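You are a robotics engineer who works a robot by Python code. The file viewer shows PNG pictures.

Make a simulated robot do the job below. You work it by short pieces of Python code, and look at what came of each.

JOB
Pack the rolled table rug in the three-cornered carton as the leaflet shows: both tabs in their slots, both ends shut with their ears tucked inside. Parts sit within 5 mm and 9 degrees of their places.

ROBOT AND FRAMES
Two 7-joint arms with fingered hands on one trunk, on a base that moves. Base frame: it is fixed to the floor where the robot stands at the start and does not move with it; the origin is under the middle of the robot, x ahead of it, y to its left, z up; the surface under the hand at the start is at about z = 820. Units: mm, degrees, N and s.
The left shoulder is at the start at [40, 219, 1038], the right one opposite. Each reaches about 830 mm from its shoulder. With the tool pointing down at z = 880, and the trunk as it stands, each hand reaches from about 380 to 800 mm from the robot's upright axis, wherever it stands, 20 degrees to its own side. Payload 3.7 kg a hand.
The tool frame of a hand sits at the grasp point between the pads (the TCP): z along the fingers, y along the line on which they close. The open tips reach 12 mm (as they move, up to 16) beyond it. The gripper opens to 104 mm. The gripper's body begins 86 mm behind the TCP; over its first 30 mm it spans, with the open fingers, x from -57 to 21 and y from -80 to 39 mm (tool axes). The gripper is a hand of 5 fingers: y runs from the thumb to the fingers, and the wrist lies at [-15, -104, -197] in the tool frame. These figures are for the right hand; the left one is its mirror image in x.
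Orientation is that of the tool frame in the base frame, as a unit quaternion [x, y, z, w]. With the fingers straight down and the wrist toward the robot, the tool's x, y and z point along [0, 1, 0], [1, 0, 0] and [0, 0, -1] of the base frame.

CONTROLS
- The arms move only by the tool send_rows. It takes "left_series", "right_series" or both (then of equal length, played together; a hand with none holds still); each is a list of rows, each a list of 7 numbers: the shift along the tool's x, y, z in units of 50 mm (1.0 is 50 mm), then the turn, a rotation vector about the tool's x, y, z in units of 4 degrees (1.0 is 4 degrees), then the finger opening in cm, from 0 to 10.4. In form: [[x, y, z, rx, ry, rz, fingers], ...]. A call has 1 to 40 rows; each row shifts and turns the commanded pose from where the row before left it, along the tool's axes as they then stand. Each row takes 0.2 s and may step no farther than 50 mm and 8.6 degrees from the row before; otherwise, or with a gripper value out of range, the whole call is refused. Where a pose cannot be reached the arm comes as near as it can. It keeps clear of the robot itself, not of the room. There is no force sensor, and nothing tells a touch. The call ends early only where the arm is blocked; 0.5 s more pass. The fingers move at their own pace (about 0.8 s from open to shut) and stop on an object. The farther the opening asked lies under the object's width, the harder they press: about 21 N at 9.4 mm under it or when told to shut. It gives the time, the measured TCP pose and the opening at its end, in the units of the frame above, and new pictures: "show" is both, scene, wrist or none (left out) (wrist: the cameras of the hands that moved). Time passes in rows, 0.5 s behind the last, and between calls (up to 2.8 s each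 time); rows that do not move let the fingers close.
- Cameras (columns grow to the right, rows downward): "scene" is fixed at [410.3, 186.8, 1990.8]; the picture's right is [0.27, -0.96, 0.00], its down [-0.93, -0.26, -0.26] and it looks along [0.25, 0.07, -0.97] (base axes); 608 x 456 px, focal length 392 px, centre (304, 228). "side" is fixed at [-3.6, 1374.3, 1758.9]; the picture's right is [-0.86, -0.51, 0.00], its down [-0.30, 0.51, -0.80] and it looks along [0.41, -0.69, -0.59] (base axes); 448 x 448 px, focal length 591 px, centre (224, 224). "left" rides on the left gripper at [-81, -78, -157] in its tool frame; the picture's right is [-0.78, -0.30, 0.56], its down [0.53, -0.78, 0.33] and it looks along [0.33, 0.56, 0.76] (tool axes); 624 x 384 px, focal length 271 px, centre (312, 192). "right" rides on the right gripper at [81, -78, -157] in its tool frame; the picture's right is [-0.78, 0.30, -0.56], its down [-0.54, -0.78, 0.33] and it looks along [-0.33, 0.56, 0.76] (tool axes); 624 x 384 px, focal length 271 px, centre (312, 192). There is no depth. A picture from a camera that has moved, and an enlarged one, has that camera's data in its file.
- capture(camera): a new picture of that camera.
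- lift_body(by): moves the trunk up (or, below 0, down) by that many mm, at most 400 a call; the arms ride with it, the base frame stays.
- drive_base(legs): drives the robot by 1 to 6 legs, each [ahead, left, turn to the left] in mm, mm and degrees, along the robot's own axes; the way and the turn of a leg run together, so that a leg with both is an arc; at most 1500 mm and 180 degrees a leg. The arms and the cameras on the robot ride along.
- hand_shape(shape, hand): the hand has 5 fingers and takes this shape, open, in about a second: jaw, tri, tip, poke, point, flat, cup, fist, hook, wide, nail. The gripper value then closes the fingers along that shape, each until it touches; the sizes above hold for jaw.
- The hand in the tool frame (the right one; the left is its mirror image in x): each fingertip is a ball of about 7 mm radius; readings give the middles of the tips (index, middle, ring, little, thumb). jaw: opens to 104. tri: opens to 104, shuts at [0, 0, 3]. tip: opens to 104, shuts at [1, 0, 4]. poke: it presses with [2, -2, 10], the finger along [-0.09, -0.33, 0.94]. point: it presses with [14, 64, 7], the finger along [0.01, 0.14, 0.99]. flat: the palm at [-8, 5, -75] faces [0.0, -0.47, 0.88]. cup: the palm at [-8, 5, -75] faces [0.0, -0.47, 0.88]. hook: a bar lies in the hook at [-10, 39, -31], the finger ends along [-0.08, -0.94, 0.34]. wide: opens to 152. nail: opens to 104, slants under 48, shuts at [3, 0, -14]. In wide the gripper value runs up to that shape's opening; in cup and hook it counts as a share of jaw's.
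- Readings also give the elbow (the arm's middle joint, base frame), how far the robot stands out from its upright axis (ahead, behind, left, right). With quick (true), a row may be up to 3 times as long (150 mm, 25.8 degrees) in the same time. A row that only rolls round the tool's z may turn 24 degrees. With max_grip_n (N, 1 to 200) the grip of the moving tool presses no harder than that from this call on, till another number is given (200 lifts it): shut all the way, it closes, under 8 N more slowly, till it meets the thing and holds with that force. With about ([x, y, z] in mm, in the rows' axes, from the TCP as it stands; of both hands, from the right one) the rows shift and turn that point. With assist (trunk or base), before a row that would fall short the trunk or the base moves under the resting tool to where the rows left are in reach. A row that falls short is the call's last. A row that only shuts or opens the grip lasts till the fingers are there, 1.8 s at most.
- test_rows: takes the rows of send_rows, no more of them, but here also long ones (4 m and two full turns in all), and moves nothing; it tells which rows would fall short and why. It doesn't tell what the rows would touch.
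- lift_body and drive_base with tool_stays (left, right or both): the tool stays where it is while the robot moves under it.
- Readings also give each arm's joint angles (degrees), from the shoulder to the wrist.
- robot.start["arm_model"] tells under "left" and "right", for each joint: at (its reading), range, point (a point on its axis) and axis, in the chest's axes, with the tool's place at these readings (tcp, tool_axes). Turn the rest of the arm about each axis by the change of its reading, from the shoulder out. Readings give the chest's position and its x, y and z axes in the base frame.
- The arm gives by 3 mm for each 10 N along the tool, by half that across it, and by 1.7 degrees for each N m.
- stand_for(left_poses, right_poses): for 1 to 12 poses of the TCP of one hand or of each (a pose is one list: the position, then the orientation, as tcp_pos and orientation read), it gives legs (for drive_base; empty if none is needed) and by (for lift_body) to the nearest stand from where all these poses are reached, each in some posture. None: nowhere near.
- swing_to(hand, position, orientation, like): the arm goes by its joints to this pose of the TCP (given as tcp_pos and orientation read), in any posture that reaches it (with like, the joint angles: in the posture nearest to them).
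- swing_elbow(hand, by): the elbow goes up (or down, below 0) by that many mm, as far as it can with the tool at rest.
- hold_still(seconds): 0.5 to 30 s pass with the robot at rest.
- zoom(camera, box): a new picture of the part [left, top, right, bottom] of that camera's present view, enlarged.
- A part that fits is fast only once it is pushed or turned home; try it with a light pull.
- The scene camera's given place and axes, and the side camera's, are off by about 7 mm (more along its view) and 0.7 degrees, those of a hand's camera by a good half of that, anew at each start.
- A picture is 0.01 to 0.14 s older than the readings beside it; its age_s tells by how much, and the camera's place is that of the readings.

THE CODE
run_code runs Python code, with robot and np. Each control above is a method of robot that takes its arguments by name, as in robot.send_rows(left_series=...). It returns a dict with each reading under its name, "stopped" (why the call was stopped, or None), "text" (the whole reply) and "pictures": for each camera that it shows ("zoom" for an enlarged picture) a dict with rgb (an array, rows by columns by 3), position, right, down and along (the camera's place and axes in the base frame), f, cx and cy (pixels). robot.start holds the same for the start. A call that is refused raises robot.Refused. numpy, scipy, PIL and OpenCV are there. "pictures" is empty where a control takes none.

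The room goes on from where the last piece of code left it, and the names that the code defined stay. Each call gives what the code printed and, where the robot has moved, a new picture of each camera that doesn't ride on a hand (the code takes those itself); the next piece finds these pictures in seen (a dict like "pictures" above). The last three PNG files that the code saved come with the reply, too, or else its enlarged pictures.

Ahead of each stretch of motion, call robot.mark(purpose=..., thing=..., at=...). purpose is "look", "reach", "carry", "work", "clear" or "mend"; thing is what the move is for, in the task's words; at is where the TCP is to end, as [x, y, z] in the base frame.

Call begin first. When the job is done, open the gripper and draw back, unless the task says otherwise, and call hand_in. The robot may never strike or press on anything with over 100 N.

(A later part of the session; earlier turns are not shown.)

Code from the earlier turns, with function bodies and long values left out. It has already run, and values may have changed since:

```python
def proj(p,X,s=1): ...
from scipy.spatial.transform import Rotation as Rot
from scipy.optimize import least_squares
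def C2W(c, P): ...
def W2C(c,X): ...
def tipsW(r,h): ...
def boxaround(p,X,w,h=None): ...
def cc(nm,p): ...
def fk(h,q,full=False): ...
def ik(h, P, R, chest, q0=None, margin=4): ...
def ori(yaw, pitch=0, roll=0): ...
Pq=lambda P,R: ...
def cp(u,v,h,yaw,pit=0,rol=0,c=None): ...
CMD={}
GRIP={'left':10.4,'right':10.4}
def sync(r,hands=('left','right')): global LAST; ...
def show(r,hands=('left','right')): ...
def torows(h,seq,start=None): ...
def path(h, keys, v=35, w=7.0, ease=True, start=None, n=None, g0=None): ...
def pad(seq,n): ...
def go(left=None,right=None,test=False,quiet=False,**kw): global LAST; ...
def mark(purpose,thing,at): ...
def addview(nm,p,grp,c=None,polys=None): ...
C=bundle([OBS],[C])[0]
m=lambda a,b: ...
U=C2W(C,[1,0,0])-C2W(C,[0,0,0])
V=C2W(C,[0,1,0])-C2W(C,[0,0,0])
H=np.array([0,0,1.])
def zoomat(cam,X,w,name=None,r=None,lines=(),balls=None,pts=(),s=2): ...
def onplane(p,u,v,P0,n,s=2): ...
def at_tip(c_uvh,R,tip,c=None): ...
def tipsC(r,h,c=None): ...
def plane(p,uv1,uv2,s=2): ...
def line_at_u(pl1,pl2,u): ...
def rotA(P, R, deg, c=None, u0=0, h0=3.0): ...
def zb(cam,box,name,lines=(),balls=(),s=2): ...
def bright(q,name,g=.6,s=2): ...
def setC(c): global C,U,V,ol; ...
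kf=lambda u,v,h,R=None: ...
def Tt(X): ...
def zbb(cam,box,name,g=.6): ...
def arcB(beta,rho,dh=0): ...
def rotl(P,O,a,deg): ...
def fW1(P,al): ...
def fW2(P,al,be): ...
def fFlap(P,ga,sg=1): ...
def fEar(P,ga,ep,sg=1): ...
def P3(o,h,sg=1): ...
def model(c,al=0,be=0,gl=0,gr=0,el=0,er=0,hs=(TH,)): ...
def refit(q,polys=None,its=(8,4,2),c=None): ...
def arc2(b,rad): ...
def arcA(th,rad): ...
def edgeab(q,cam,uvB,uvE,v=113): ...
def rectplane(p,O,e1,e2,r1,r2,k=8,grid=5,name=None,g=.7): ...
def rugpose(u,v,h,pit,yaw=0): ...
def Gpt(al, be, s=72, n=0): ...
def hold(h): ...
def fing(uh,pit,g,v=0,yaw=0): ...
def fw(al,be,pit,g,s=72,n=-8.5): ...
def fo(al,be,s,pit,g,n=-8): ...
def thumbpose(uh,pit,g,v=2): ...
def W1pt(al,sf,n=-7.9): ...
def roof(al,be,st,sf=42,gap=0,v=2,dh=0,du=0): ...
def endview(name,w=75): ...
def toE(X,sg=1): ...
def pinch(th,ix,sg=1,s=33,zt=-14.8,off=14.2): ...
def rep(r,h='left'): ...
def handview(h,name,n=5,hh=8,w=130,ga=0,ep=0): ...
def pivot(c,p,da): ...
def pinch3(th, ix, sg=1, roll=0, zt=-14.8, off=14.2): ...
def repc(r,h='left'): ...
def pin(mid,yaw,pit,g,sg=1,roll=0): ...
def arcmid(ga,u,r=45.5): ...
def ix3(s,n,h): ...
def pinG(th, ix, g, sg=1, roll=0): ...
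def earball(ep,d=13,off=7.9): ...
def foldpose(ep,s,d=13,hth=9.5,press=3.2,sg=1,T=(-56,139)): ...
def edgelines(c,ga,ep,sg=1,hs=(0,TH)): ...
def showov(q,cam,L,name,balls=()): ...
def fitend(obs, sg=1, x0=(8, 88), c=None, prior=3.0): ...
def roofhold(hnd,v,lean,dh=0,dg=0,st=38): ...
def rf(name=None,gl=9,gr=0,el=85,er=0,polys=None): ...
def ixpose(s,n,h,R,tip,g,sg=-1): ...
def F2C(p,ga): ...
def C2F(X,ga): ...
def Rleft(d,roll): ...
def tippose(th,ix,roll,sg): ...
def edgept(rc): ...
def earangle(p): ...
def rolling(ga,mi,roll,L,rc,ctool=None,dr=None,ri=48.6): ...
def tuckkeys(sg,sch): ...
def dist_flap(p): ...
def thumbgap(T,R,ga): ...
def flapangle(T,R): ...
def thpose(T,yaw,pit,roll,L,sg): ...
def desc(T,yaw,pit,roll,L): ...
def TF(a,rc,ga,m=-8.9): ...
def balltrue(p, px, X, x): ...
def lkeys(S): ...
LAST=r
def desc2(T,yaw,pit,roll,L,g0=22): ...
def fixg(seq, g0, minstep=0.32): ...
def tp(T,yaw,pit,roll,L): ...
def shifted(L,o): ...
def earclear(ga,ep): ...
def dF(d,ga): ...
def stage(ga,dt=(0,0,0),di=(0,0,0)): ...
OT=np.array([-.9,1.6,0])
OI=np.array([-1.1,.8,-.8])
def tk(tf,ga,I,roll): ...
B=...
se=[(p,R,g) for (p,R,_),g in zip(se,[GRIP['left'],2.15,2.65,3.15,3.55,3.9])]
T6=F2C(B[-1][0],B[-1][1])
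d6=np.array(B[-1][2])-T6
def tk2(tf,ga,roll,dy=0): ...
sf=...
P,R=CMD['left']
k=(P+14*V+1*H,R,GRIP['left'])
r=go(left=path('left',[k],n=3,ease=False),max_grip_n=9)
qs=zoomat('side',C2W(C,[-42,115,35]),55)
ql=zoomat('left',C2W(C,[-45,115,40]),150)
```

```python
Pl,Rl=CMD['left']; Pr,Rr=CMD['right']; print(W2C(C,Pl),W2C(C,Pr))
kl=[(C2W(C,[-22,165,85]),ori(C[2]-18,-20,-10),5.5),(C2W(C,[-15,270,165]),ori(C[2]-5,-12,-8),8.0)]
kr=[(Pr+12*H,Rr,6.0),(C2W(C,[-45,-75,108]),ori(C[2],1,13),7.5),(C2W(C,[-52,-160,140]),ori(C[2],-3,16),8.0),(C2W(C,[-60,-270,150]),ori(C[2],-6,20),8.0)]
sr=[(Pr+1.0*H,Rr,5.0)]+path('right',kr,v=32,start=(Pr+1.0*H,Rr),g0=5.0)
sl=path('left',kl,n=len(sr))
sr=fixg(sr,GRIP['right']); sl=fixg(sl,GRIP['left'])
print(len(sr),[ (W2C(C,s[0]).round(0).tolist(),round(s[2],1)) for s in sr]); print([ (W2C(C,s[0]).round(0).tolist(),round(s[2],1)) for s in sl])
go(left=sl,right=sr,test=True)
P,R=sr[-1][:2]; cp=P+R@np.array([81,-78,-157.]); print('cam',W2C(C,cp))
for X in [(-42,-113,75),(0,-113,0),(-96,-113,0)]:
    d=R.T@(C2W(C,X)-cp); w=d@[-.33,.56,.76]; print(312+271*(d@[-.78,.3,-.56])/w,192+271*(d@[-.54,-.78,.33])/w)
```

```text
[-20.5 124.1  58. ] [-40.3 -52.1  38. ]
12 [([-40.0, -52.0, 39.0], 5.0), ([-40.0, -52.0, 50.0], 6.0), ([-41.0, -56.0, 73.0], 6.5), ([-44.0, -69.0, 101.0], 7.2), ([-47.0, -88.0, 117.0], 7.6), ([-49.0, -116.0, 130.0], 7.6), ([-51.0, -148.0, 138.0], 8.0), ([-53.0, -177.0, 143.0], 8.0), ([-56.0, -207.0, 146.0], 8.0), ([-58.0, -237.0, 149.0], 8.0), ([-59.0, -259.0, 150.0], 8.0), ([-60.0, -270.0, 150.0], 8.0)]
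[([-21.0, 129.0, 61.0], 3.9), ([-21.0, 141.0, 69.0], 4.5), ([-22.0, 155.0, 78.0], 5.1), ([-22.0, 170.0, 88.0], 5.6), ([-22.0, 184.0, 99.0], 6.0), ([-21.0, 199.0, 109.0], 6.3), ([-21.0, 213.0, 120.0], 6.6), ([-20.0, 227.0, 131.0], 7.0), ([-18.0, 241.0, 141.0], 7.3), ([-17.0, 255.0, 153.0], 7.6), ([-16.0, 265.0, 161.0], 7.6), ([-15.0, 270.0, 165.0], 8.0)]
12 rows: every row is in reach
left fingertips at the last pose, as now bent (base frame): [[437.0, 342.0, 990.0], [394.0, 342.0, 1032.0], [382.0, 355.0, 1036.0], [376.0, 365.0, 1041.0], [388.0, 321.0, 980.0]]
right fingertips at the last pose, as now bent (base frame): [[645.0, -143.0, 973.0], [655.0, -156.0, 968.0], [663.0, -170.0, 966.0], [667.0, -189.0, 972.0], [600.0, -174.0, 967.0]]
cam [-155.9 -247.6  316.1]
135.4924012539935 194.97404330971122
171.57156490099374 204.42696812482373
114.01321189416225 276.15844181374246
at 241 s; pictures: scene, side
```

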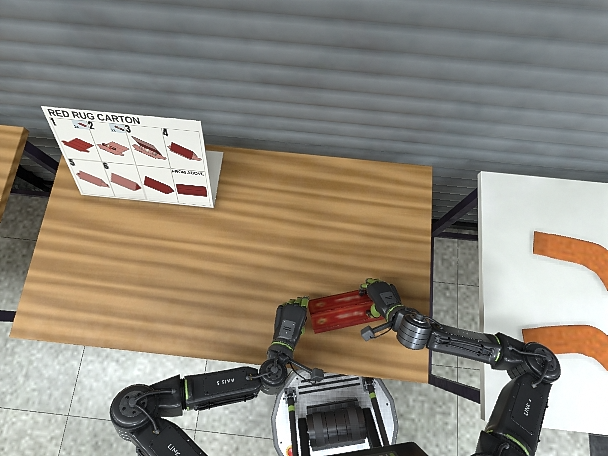

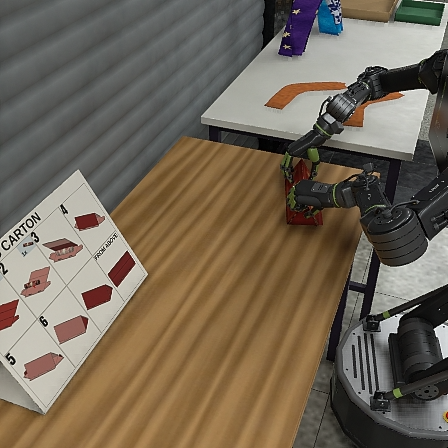

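```python
kl=[(C2W(C,[-22,160,88]),ori(C[2]-18,-20,-10),5.5),(C2W(C,[-10,240,195]),ori(C[2]-5,-12,-8),8.0)]
sl=fixg(path('left',kl,n=len(sr)),GRIP['left'])
t=robot.test_rows(left_series=torows('left',sl),right_series=torows('right',sr)); print(t['text'][:200])
if 'every row is in reach' in t['text']:
    mark('clear','packed carton',sr[-1][0])
    r=go(left=sl,right=sr)
    qs=zoomat('side',C2W(C,[-45,70,30]),70); bright(qs,'a.png',s=2)
    qr=zoomat('right',C2W(C,[-48,-100,30]),80); bright(qr,'b.png',s=2)
    q2=robot.zoom(camera='scene',box=[282,256,412,354])['pictures']['zoom']; bright(q2,'c.png',g=.8,s=2)
```

```text
every row is in reach
left fingertips at the last pose, as now bent (base frame): [[455.0, 318.0, 1020.0], [412.0, 317.0, 1062.0], [401.0, 331.0, 1066.0], [394.0, 341.0, 1071.0], [406.0, 297.0, 1009.0
t 244.3 stopped None
left C [-12.8 236.8 195.6] err [-1.  -4.1  0.6] [-0.1 -0.   0.1] w 81.8 q [ 104.   65. -100.  140.   48.  -69.   86.] elb z 1202.1
right C [ -61.2 -269.6  151.4] err [-1.2 -0.2  1.4] [ 0.  -0.  -0.2] w 81.8 q [ 44.  97. -53. 122.  88. -33.  30.] elb z 1190.4
at 244 s; pictures: scene, side, a.png, b.png, c.png
```

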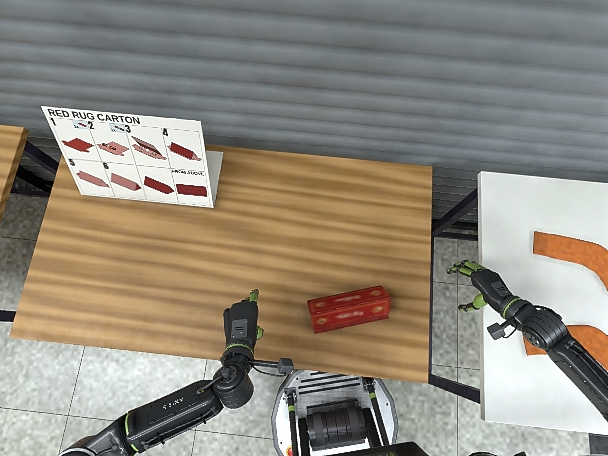

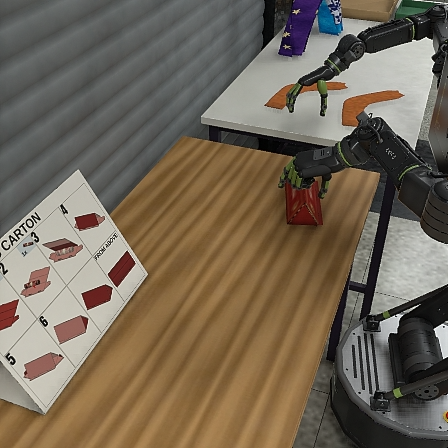

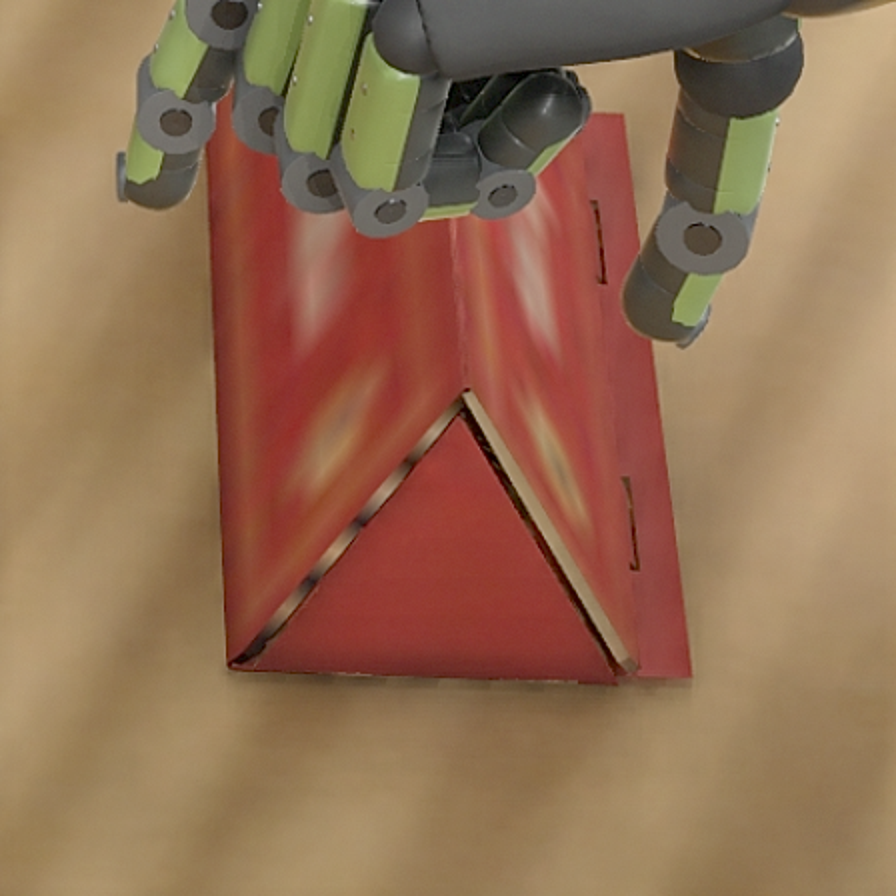

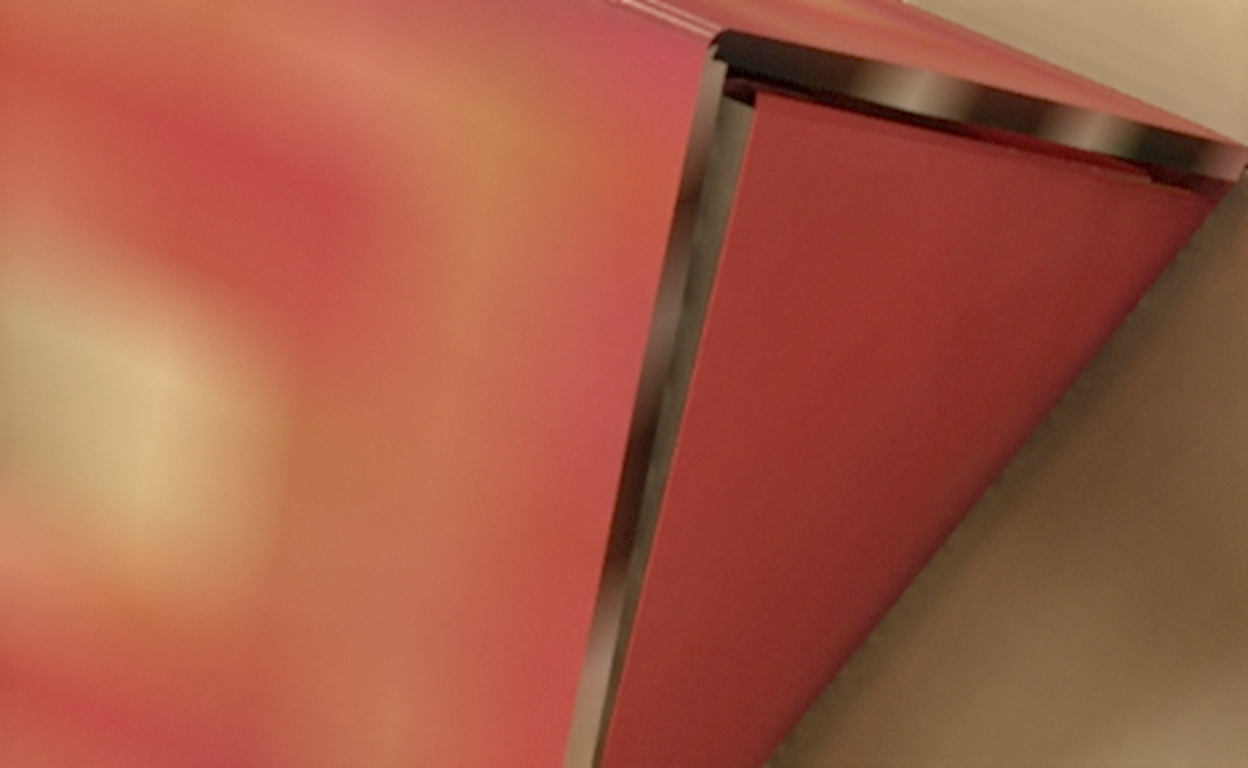

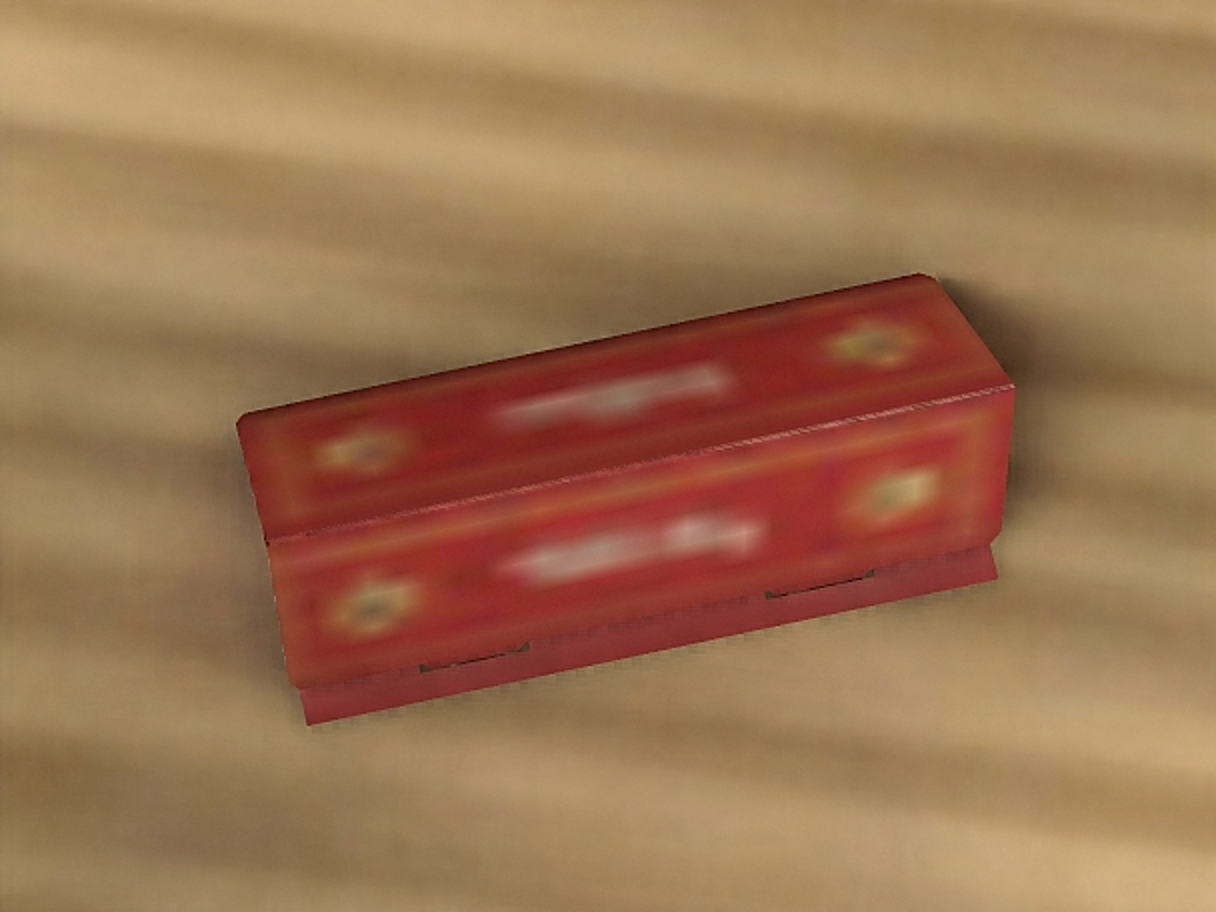

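```python
c2=rf(None,gl=90,gr=90,el=95,er=95,polys=[[(-96,110.4),(-96,-110.4)],[(-96,100),(-96,110.4),(-88,110.4)],[(-96,-100),(-96,-110.4),(-88,-110.4)]])
setC(c2) if 'setC' in globals() else None
print(C)
qr=zoomat('right',C2W(C,[-48,-70,25]),150); bright(qr,'a.png',s=2)
ql=zoomat('left',C2W(C,[-48,70,25]),150); bright(ql,'b.png',s=2)
qq=robot.zoom(camera='scene',box=[36,90,216,225])['pictures']['zoom']; bright(qq,'c.png',g=1.1,s=2)
```

```text
fit [605.51, 4.41, 27.13, 821.69] 27 0.04
[-41.4  -2.4   0. ] [ -46.2 -272.3    0. ]
[605.5   4.4  27.1 821.7]
at 244 s; pictures: a.png, b.png, c.png
```

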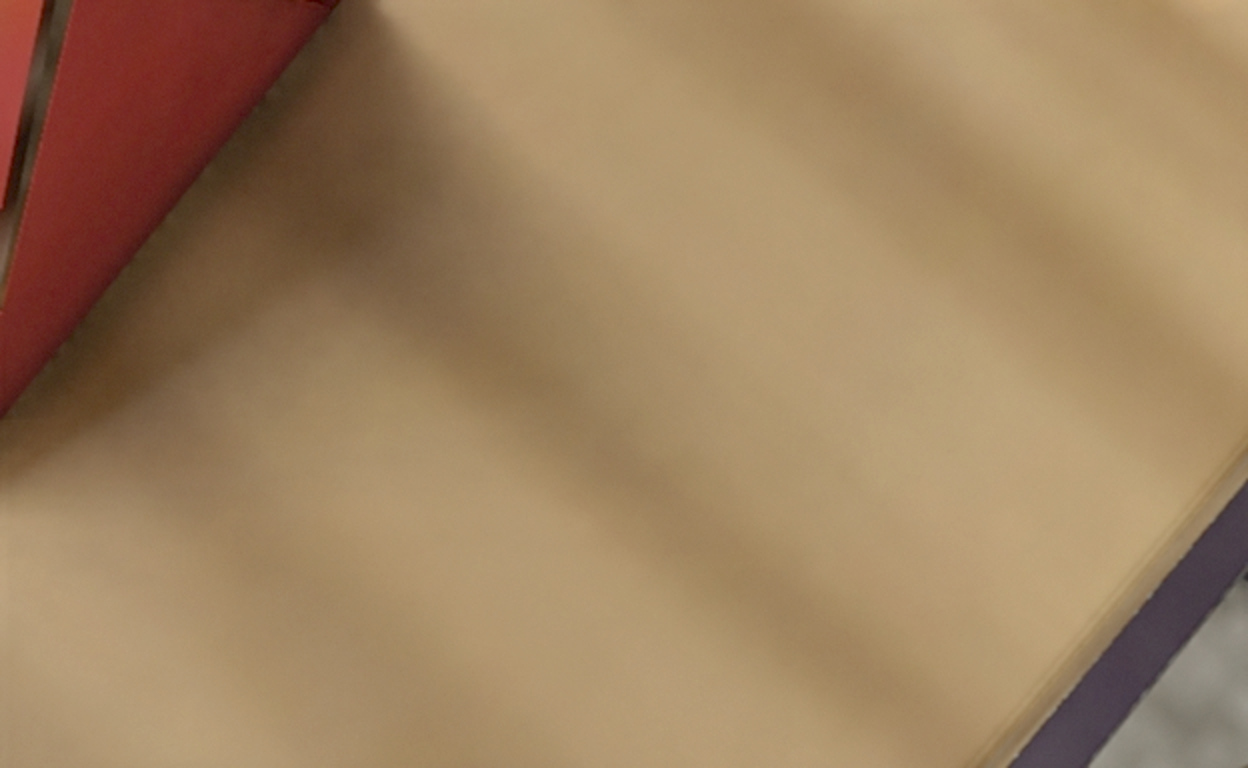

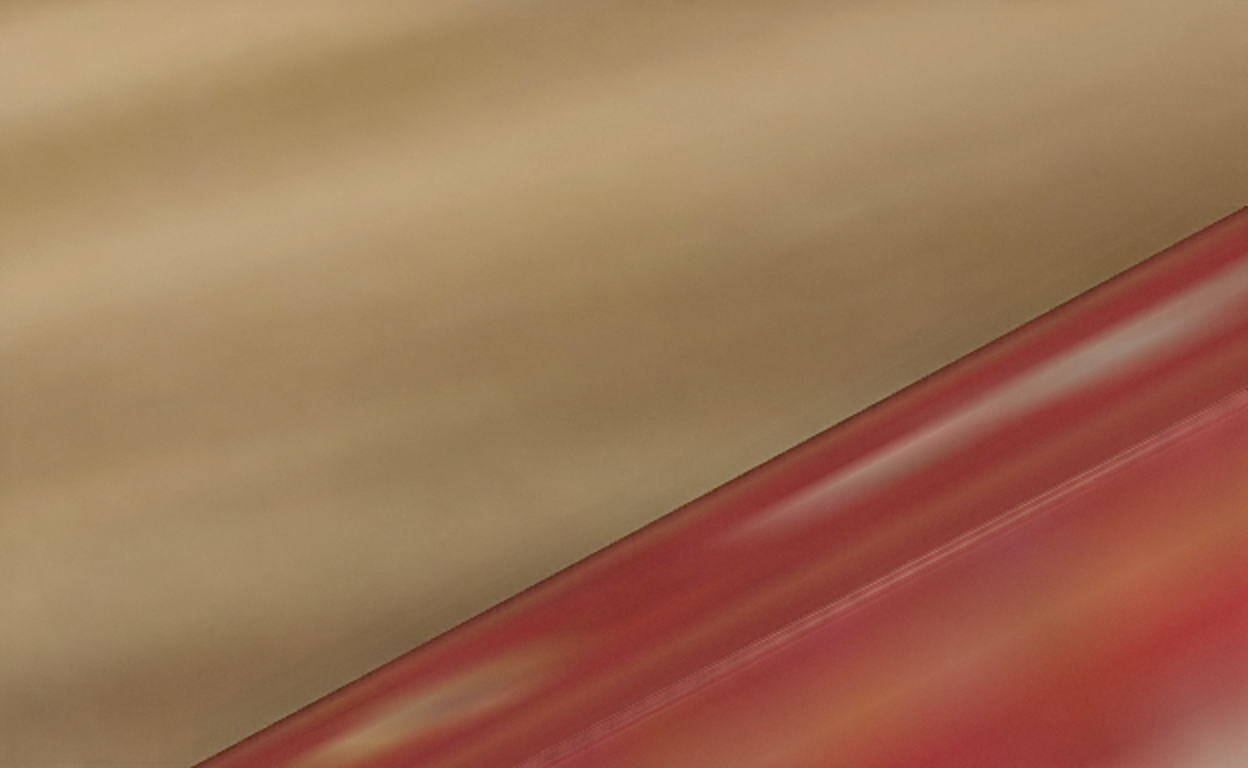

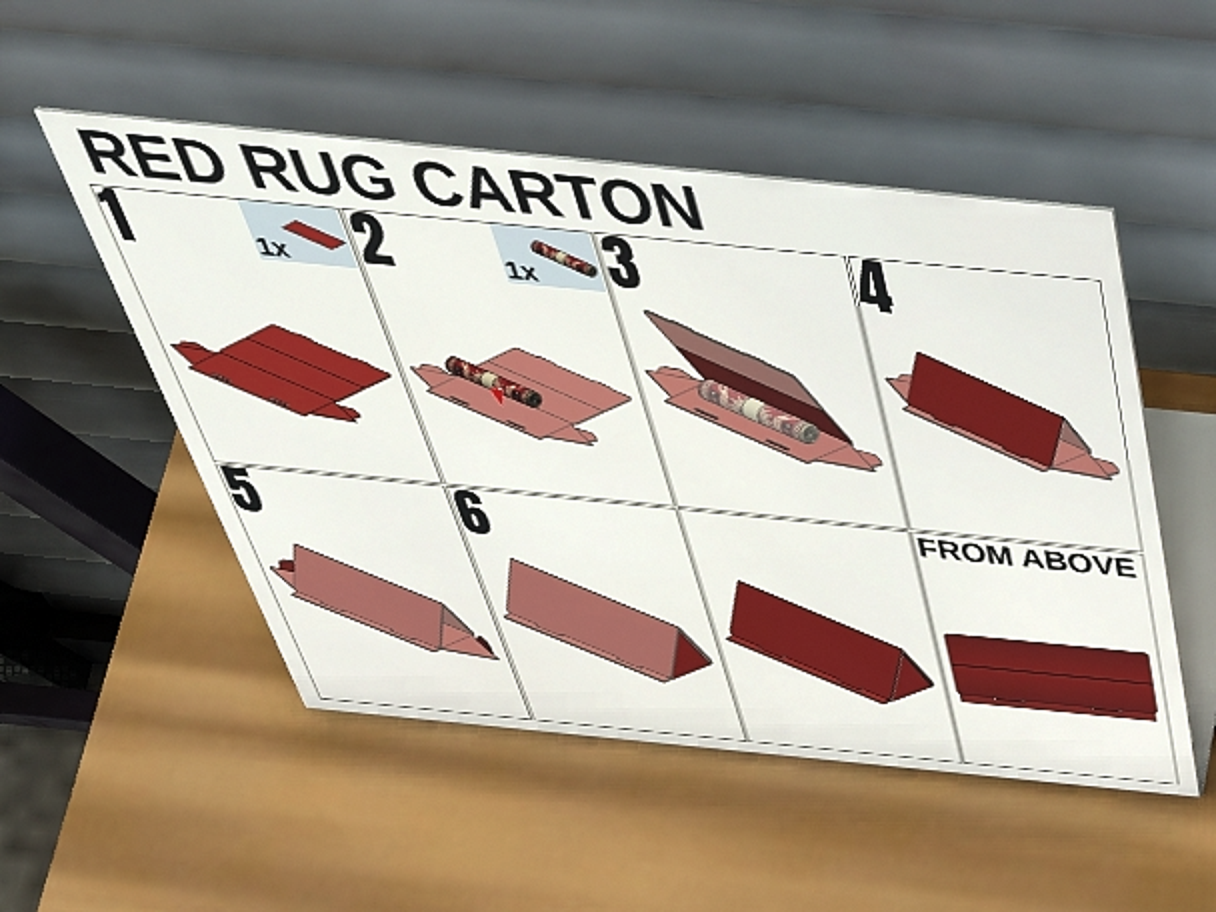

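```python
setC(np.array([553.6,104.4,27.15,821.69]))
qr=zoomat('right',C2W(C,[-48,-85,25]),130); bright(qr,'a.png',s=2)
ql=zoomat('left',C2W(C,[-48,70,25]),150); bright(ql,'b.png',s=2)
qs=zoomat('side',C2W(C,[-45,112,35]),55)
Lw=edgelines(C,90,95,hs=(0,))
showov(qs,'side',Lw,'c.png')
```

```text
at 244 s; pictures: a.png, b.png, c.png
```

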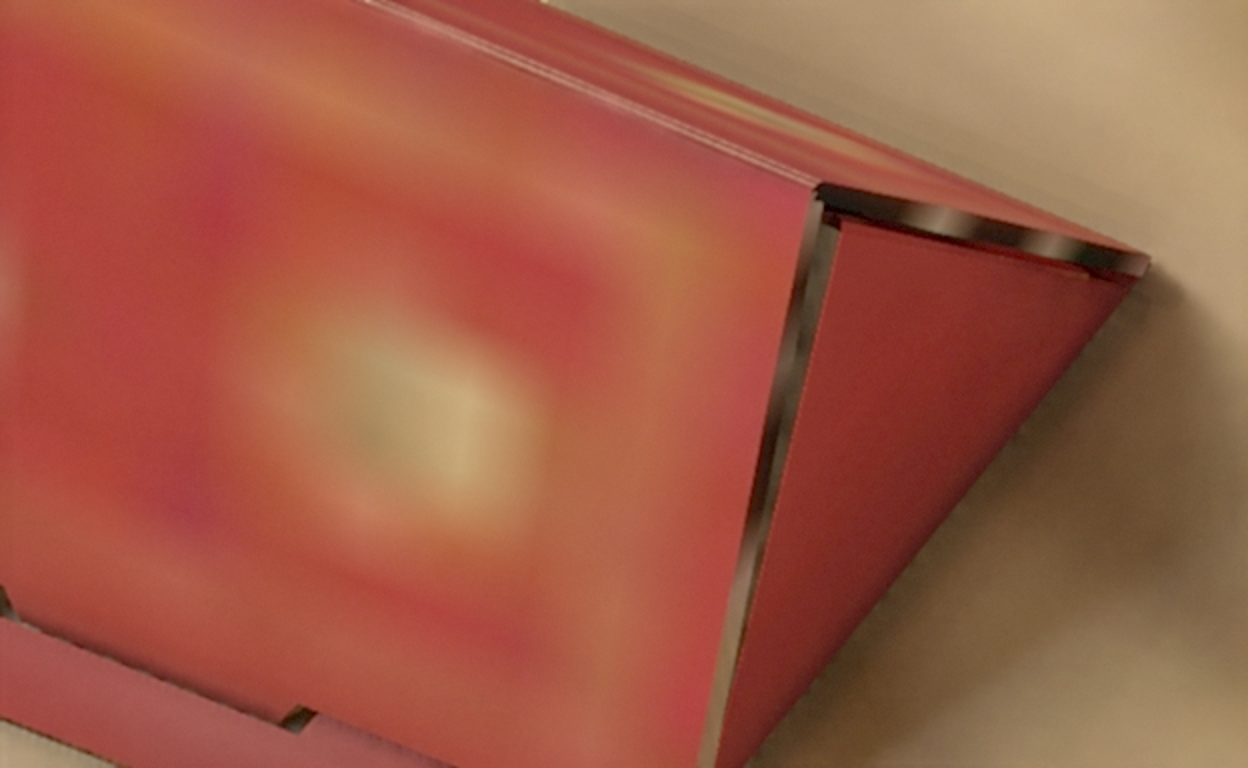

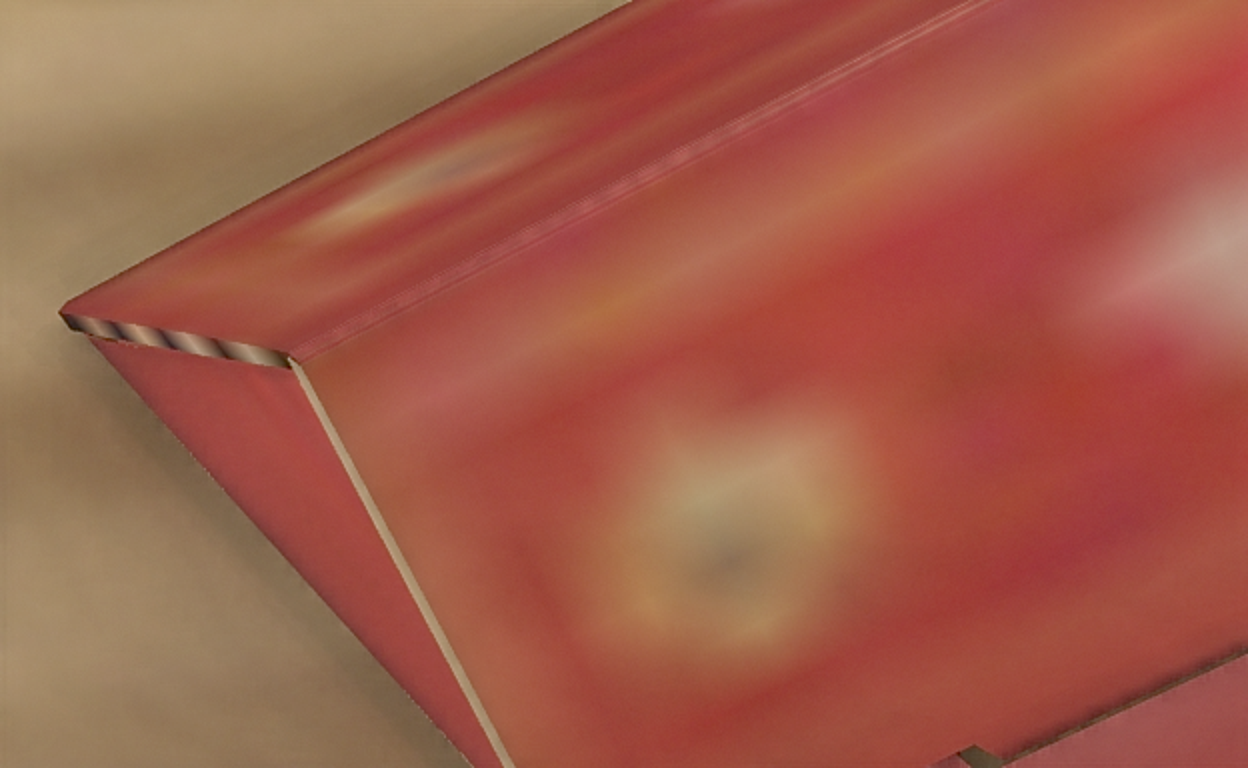

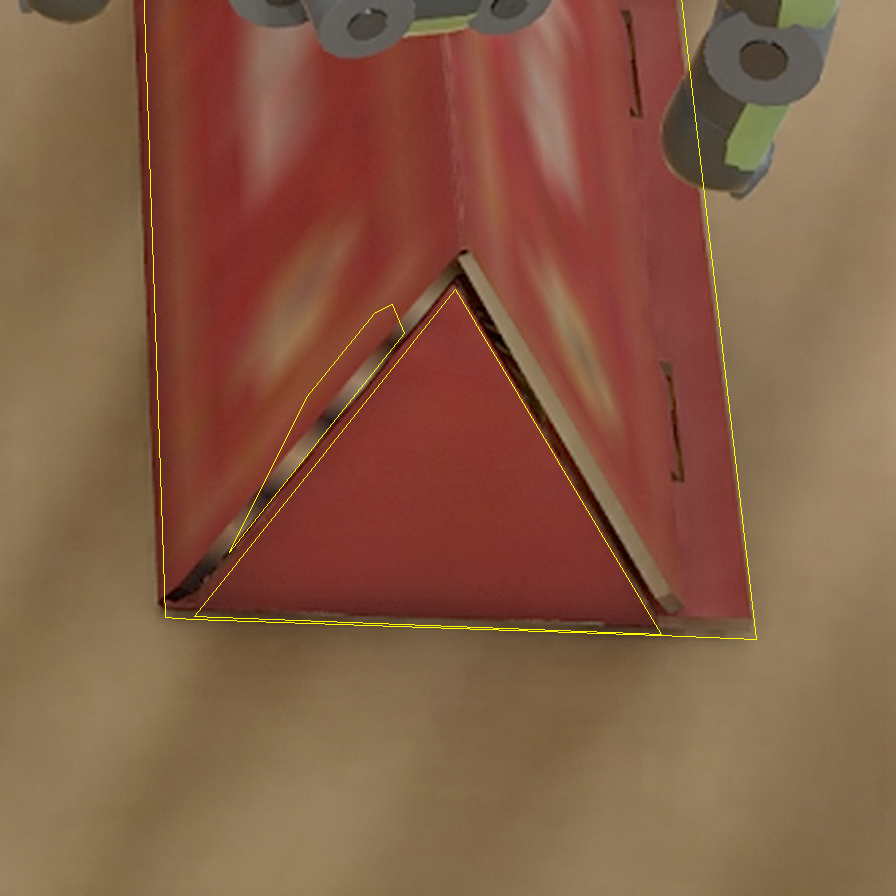

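```python
pr=cc('right',qr); ps=cc('side',qs)
xr=fitend([(pr,[('f',(-41.7,177.2,0),(841,220)),('b',(-41.4,113,75.4),(820,185)),('b',(0.6,113,2.0),(1151,263)),('f',(-10.7,122,0),(1089,277))])],-1,(89,95))
xl=fitend([(ps,[('f',(-41.7,177.2,0),(455,283)),('b',(-41.4,113,75.4),(464,251)),('b',(-96,110.4,0),(754,632)),('b',(0.6,113,2.0),(160,603))])],1,(90,95))
```

```text
Traceback (most recent call last):
  File "code164", line 2, in <module>
    xr=fitend([(pr,[('f',(-41.7,177.2,0),(841,220)),('b',(-41.4,113,75.4),(820,185)),('b',(0.6,113,2.0),(1151,263)),('f',(-10.7,122,0),(1089,277))])],-1,(89,95))
  File "code101", line 15, in fitend
    s=least_squares(f,np.r_[x0,np.zeros(3*len(obs))],loss='soft_l1'); sd=np.sqrt(np.diag(np.linalg.inv(s.jac.T@s.jac)))
                                                                                         ~~~~~~~~~~~~~^^^^^^^^^^^^^^^
numpy.linalg.LinAlgError: Singular matrix
at 244 s; pictures: none, as the robot has not moved
```

```python
def fitflap(p,pts,sg):
    def f(x):
        r=list(x[1:]/6)
        for kind,pp,px in pts:
            a=np.array([[pp[0],sg*pp[1],pp[2]]],float); a=fFlap(a,x[0],sg) if kind=='f' else a
            W=C2W(C,a)[0]+x[1]*U+x[2]*V+x[3]*H; w=(W-p['position'])@p['along']
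            r+=list((proj(p,W,2)-px)/2*w/p['f']/0.4)
        return np.array(r)
    s=least_squares(f,[90,0,0,0]); print(s.x.round(1),(s.fun[3:]*.4).round(1))
fitflap(pr,[('f',(-41.7,177.2,0),(841,220)),('b',(-41.4,113,75.4),(820,185)),('b',(0.6,113,2.0),(1151,263)),('f',(-10.7,122,0),(1089,277))],-1)
fitflap(ps,[('f',(-41.7,177.2,0),(455,283)),('b',(-41.4,113,75.4),(464,251)),('b',(-96,110.4,0),(754,632)),('b',(0.6,113,2.0),(160,603))],1)
```

```text
[ 88.5   6.1   6.5 -11.8] [-0.3  0.6 -0.3 -0.5  0.8 -0.4 -0.2  0.2]
[89.7 -0.2 -3.5 -0.9] [ 0.1 -0.  -1.  -0.6  0.3 -0.2  0.6  0.8]
at 244 s; pictures: none, as the robot has not moved
```

Request:
hand_in()

```text
Handed in.
```

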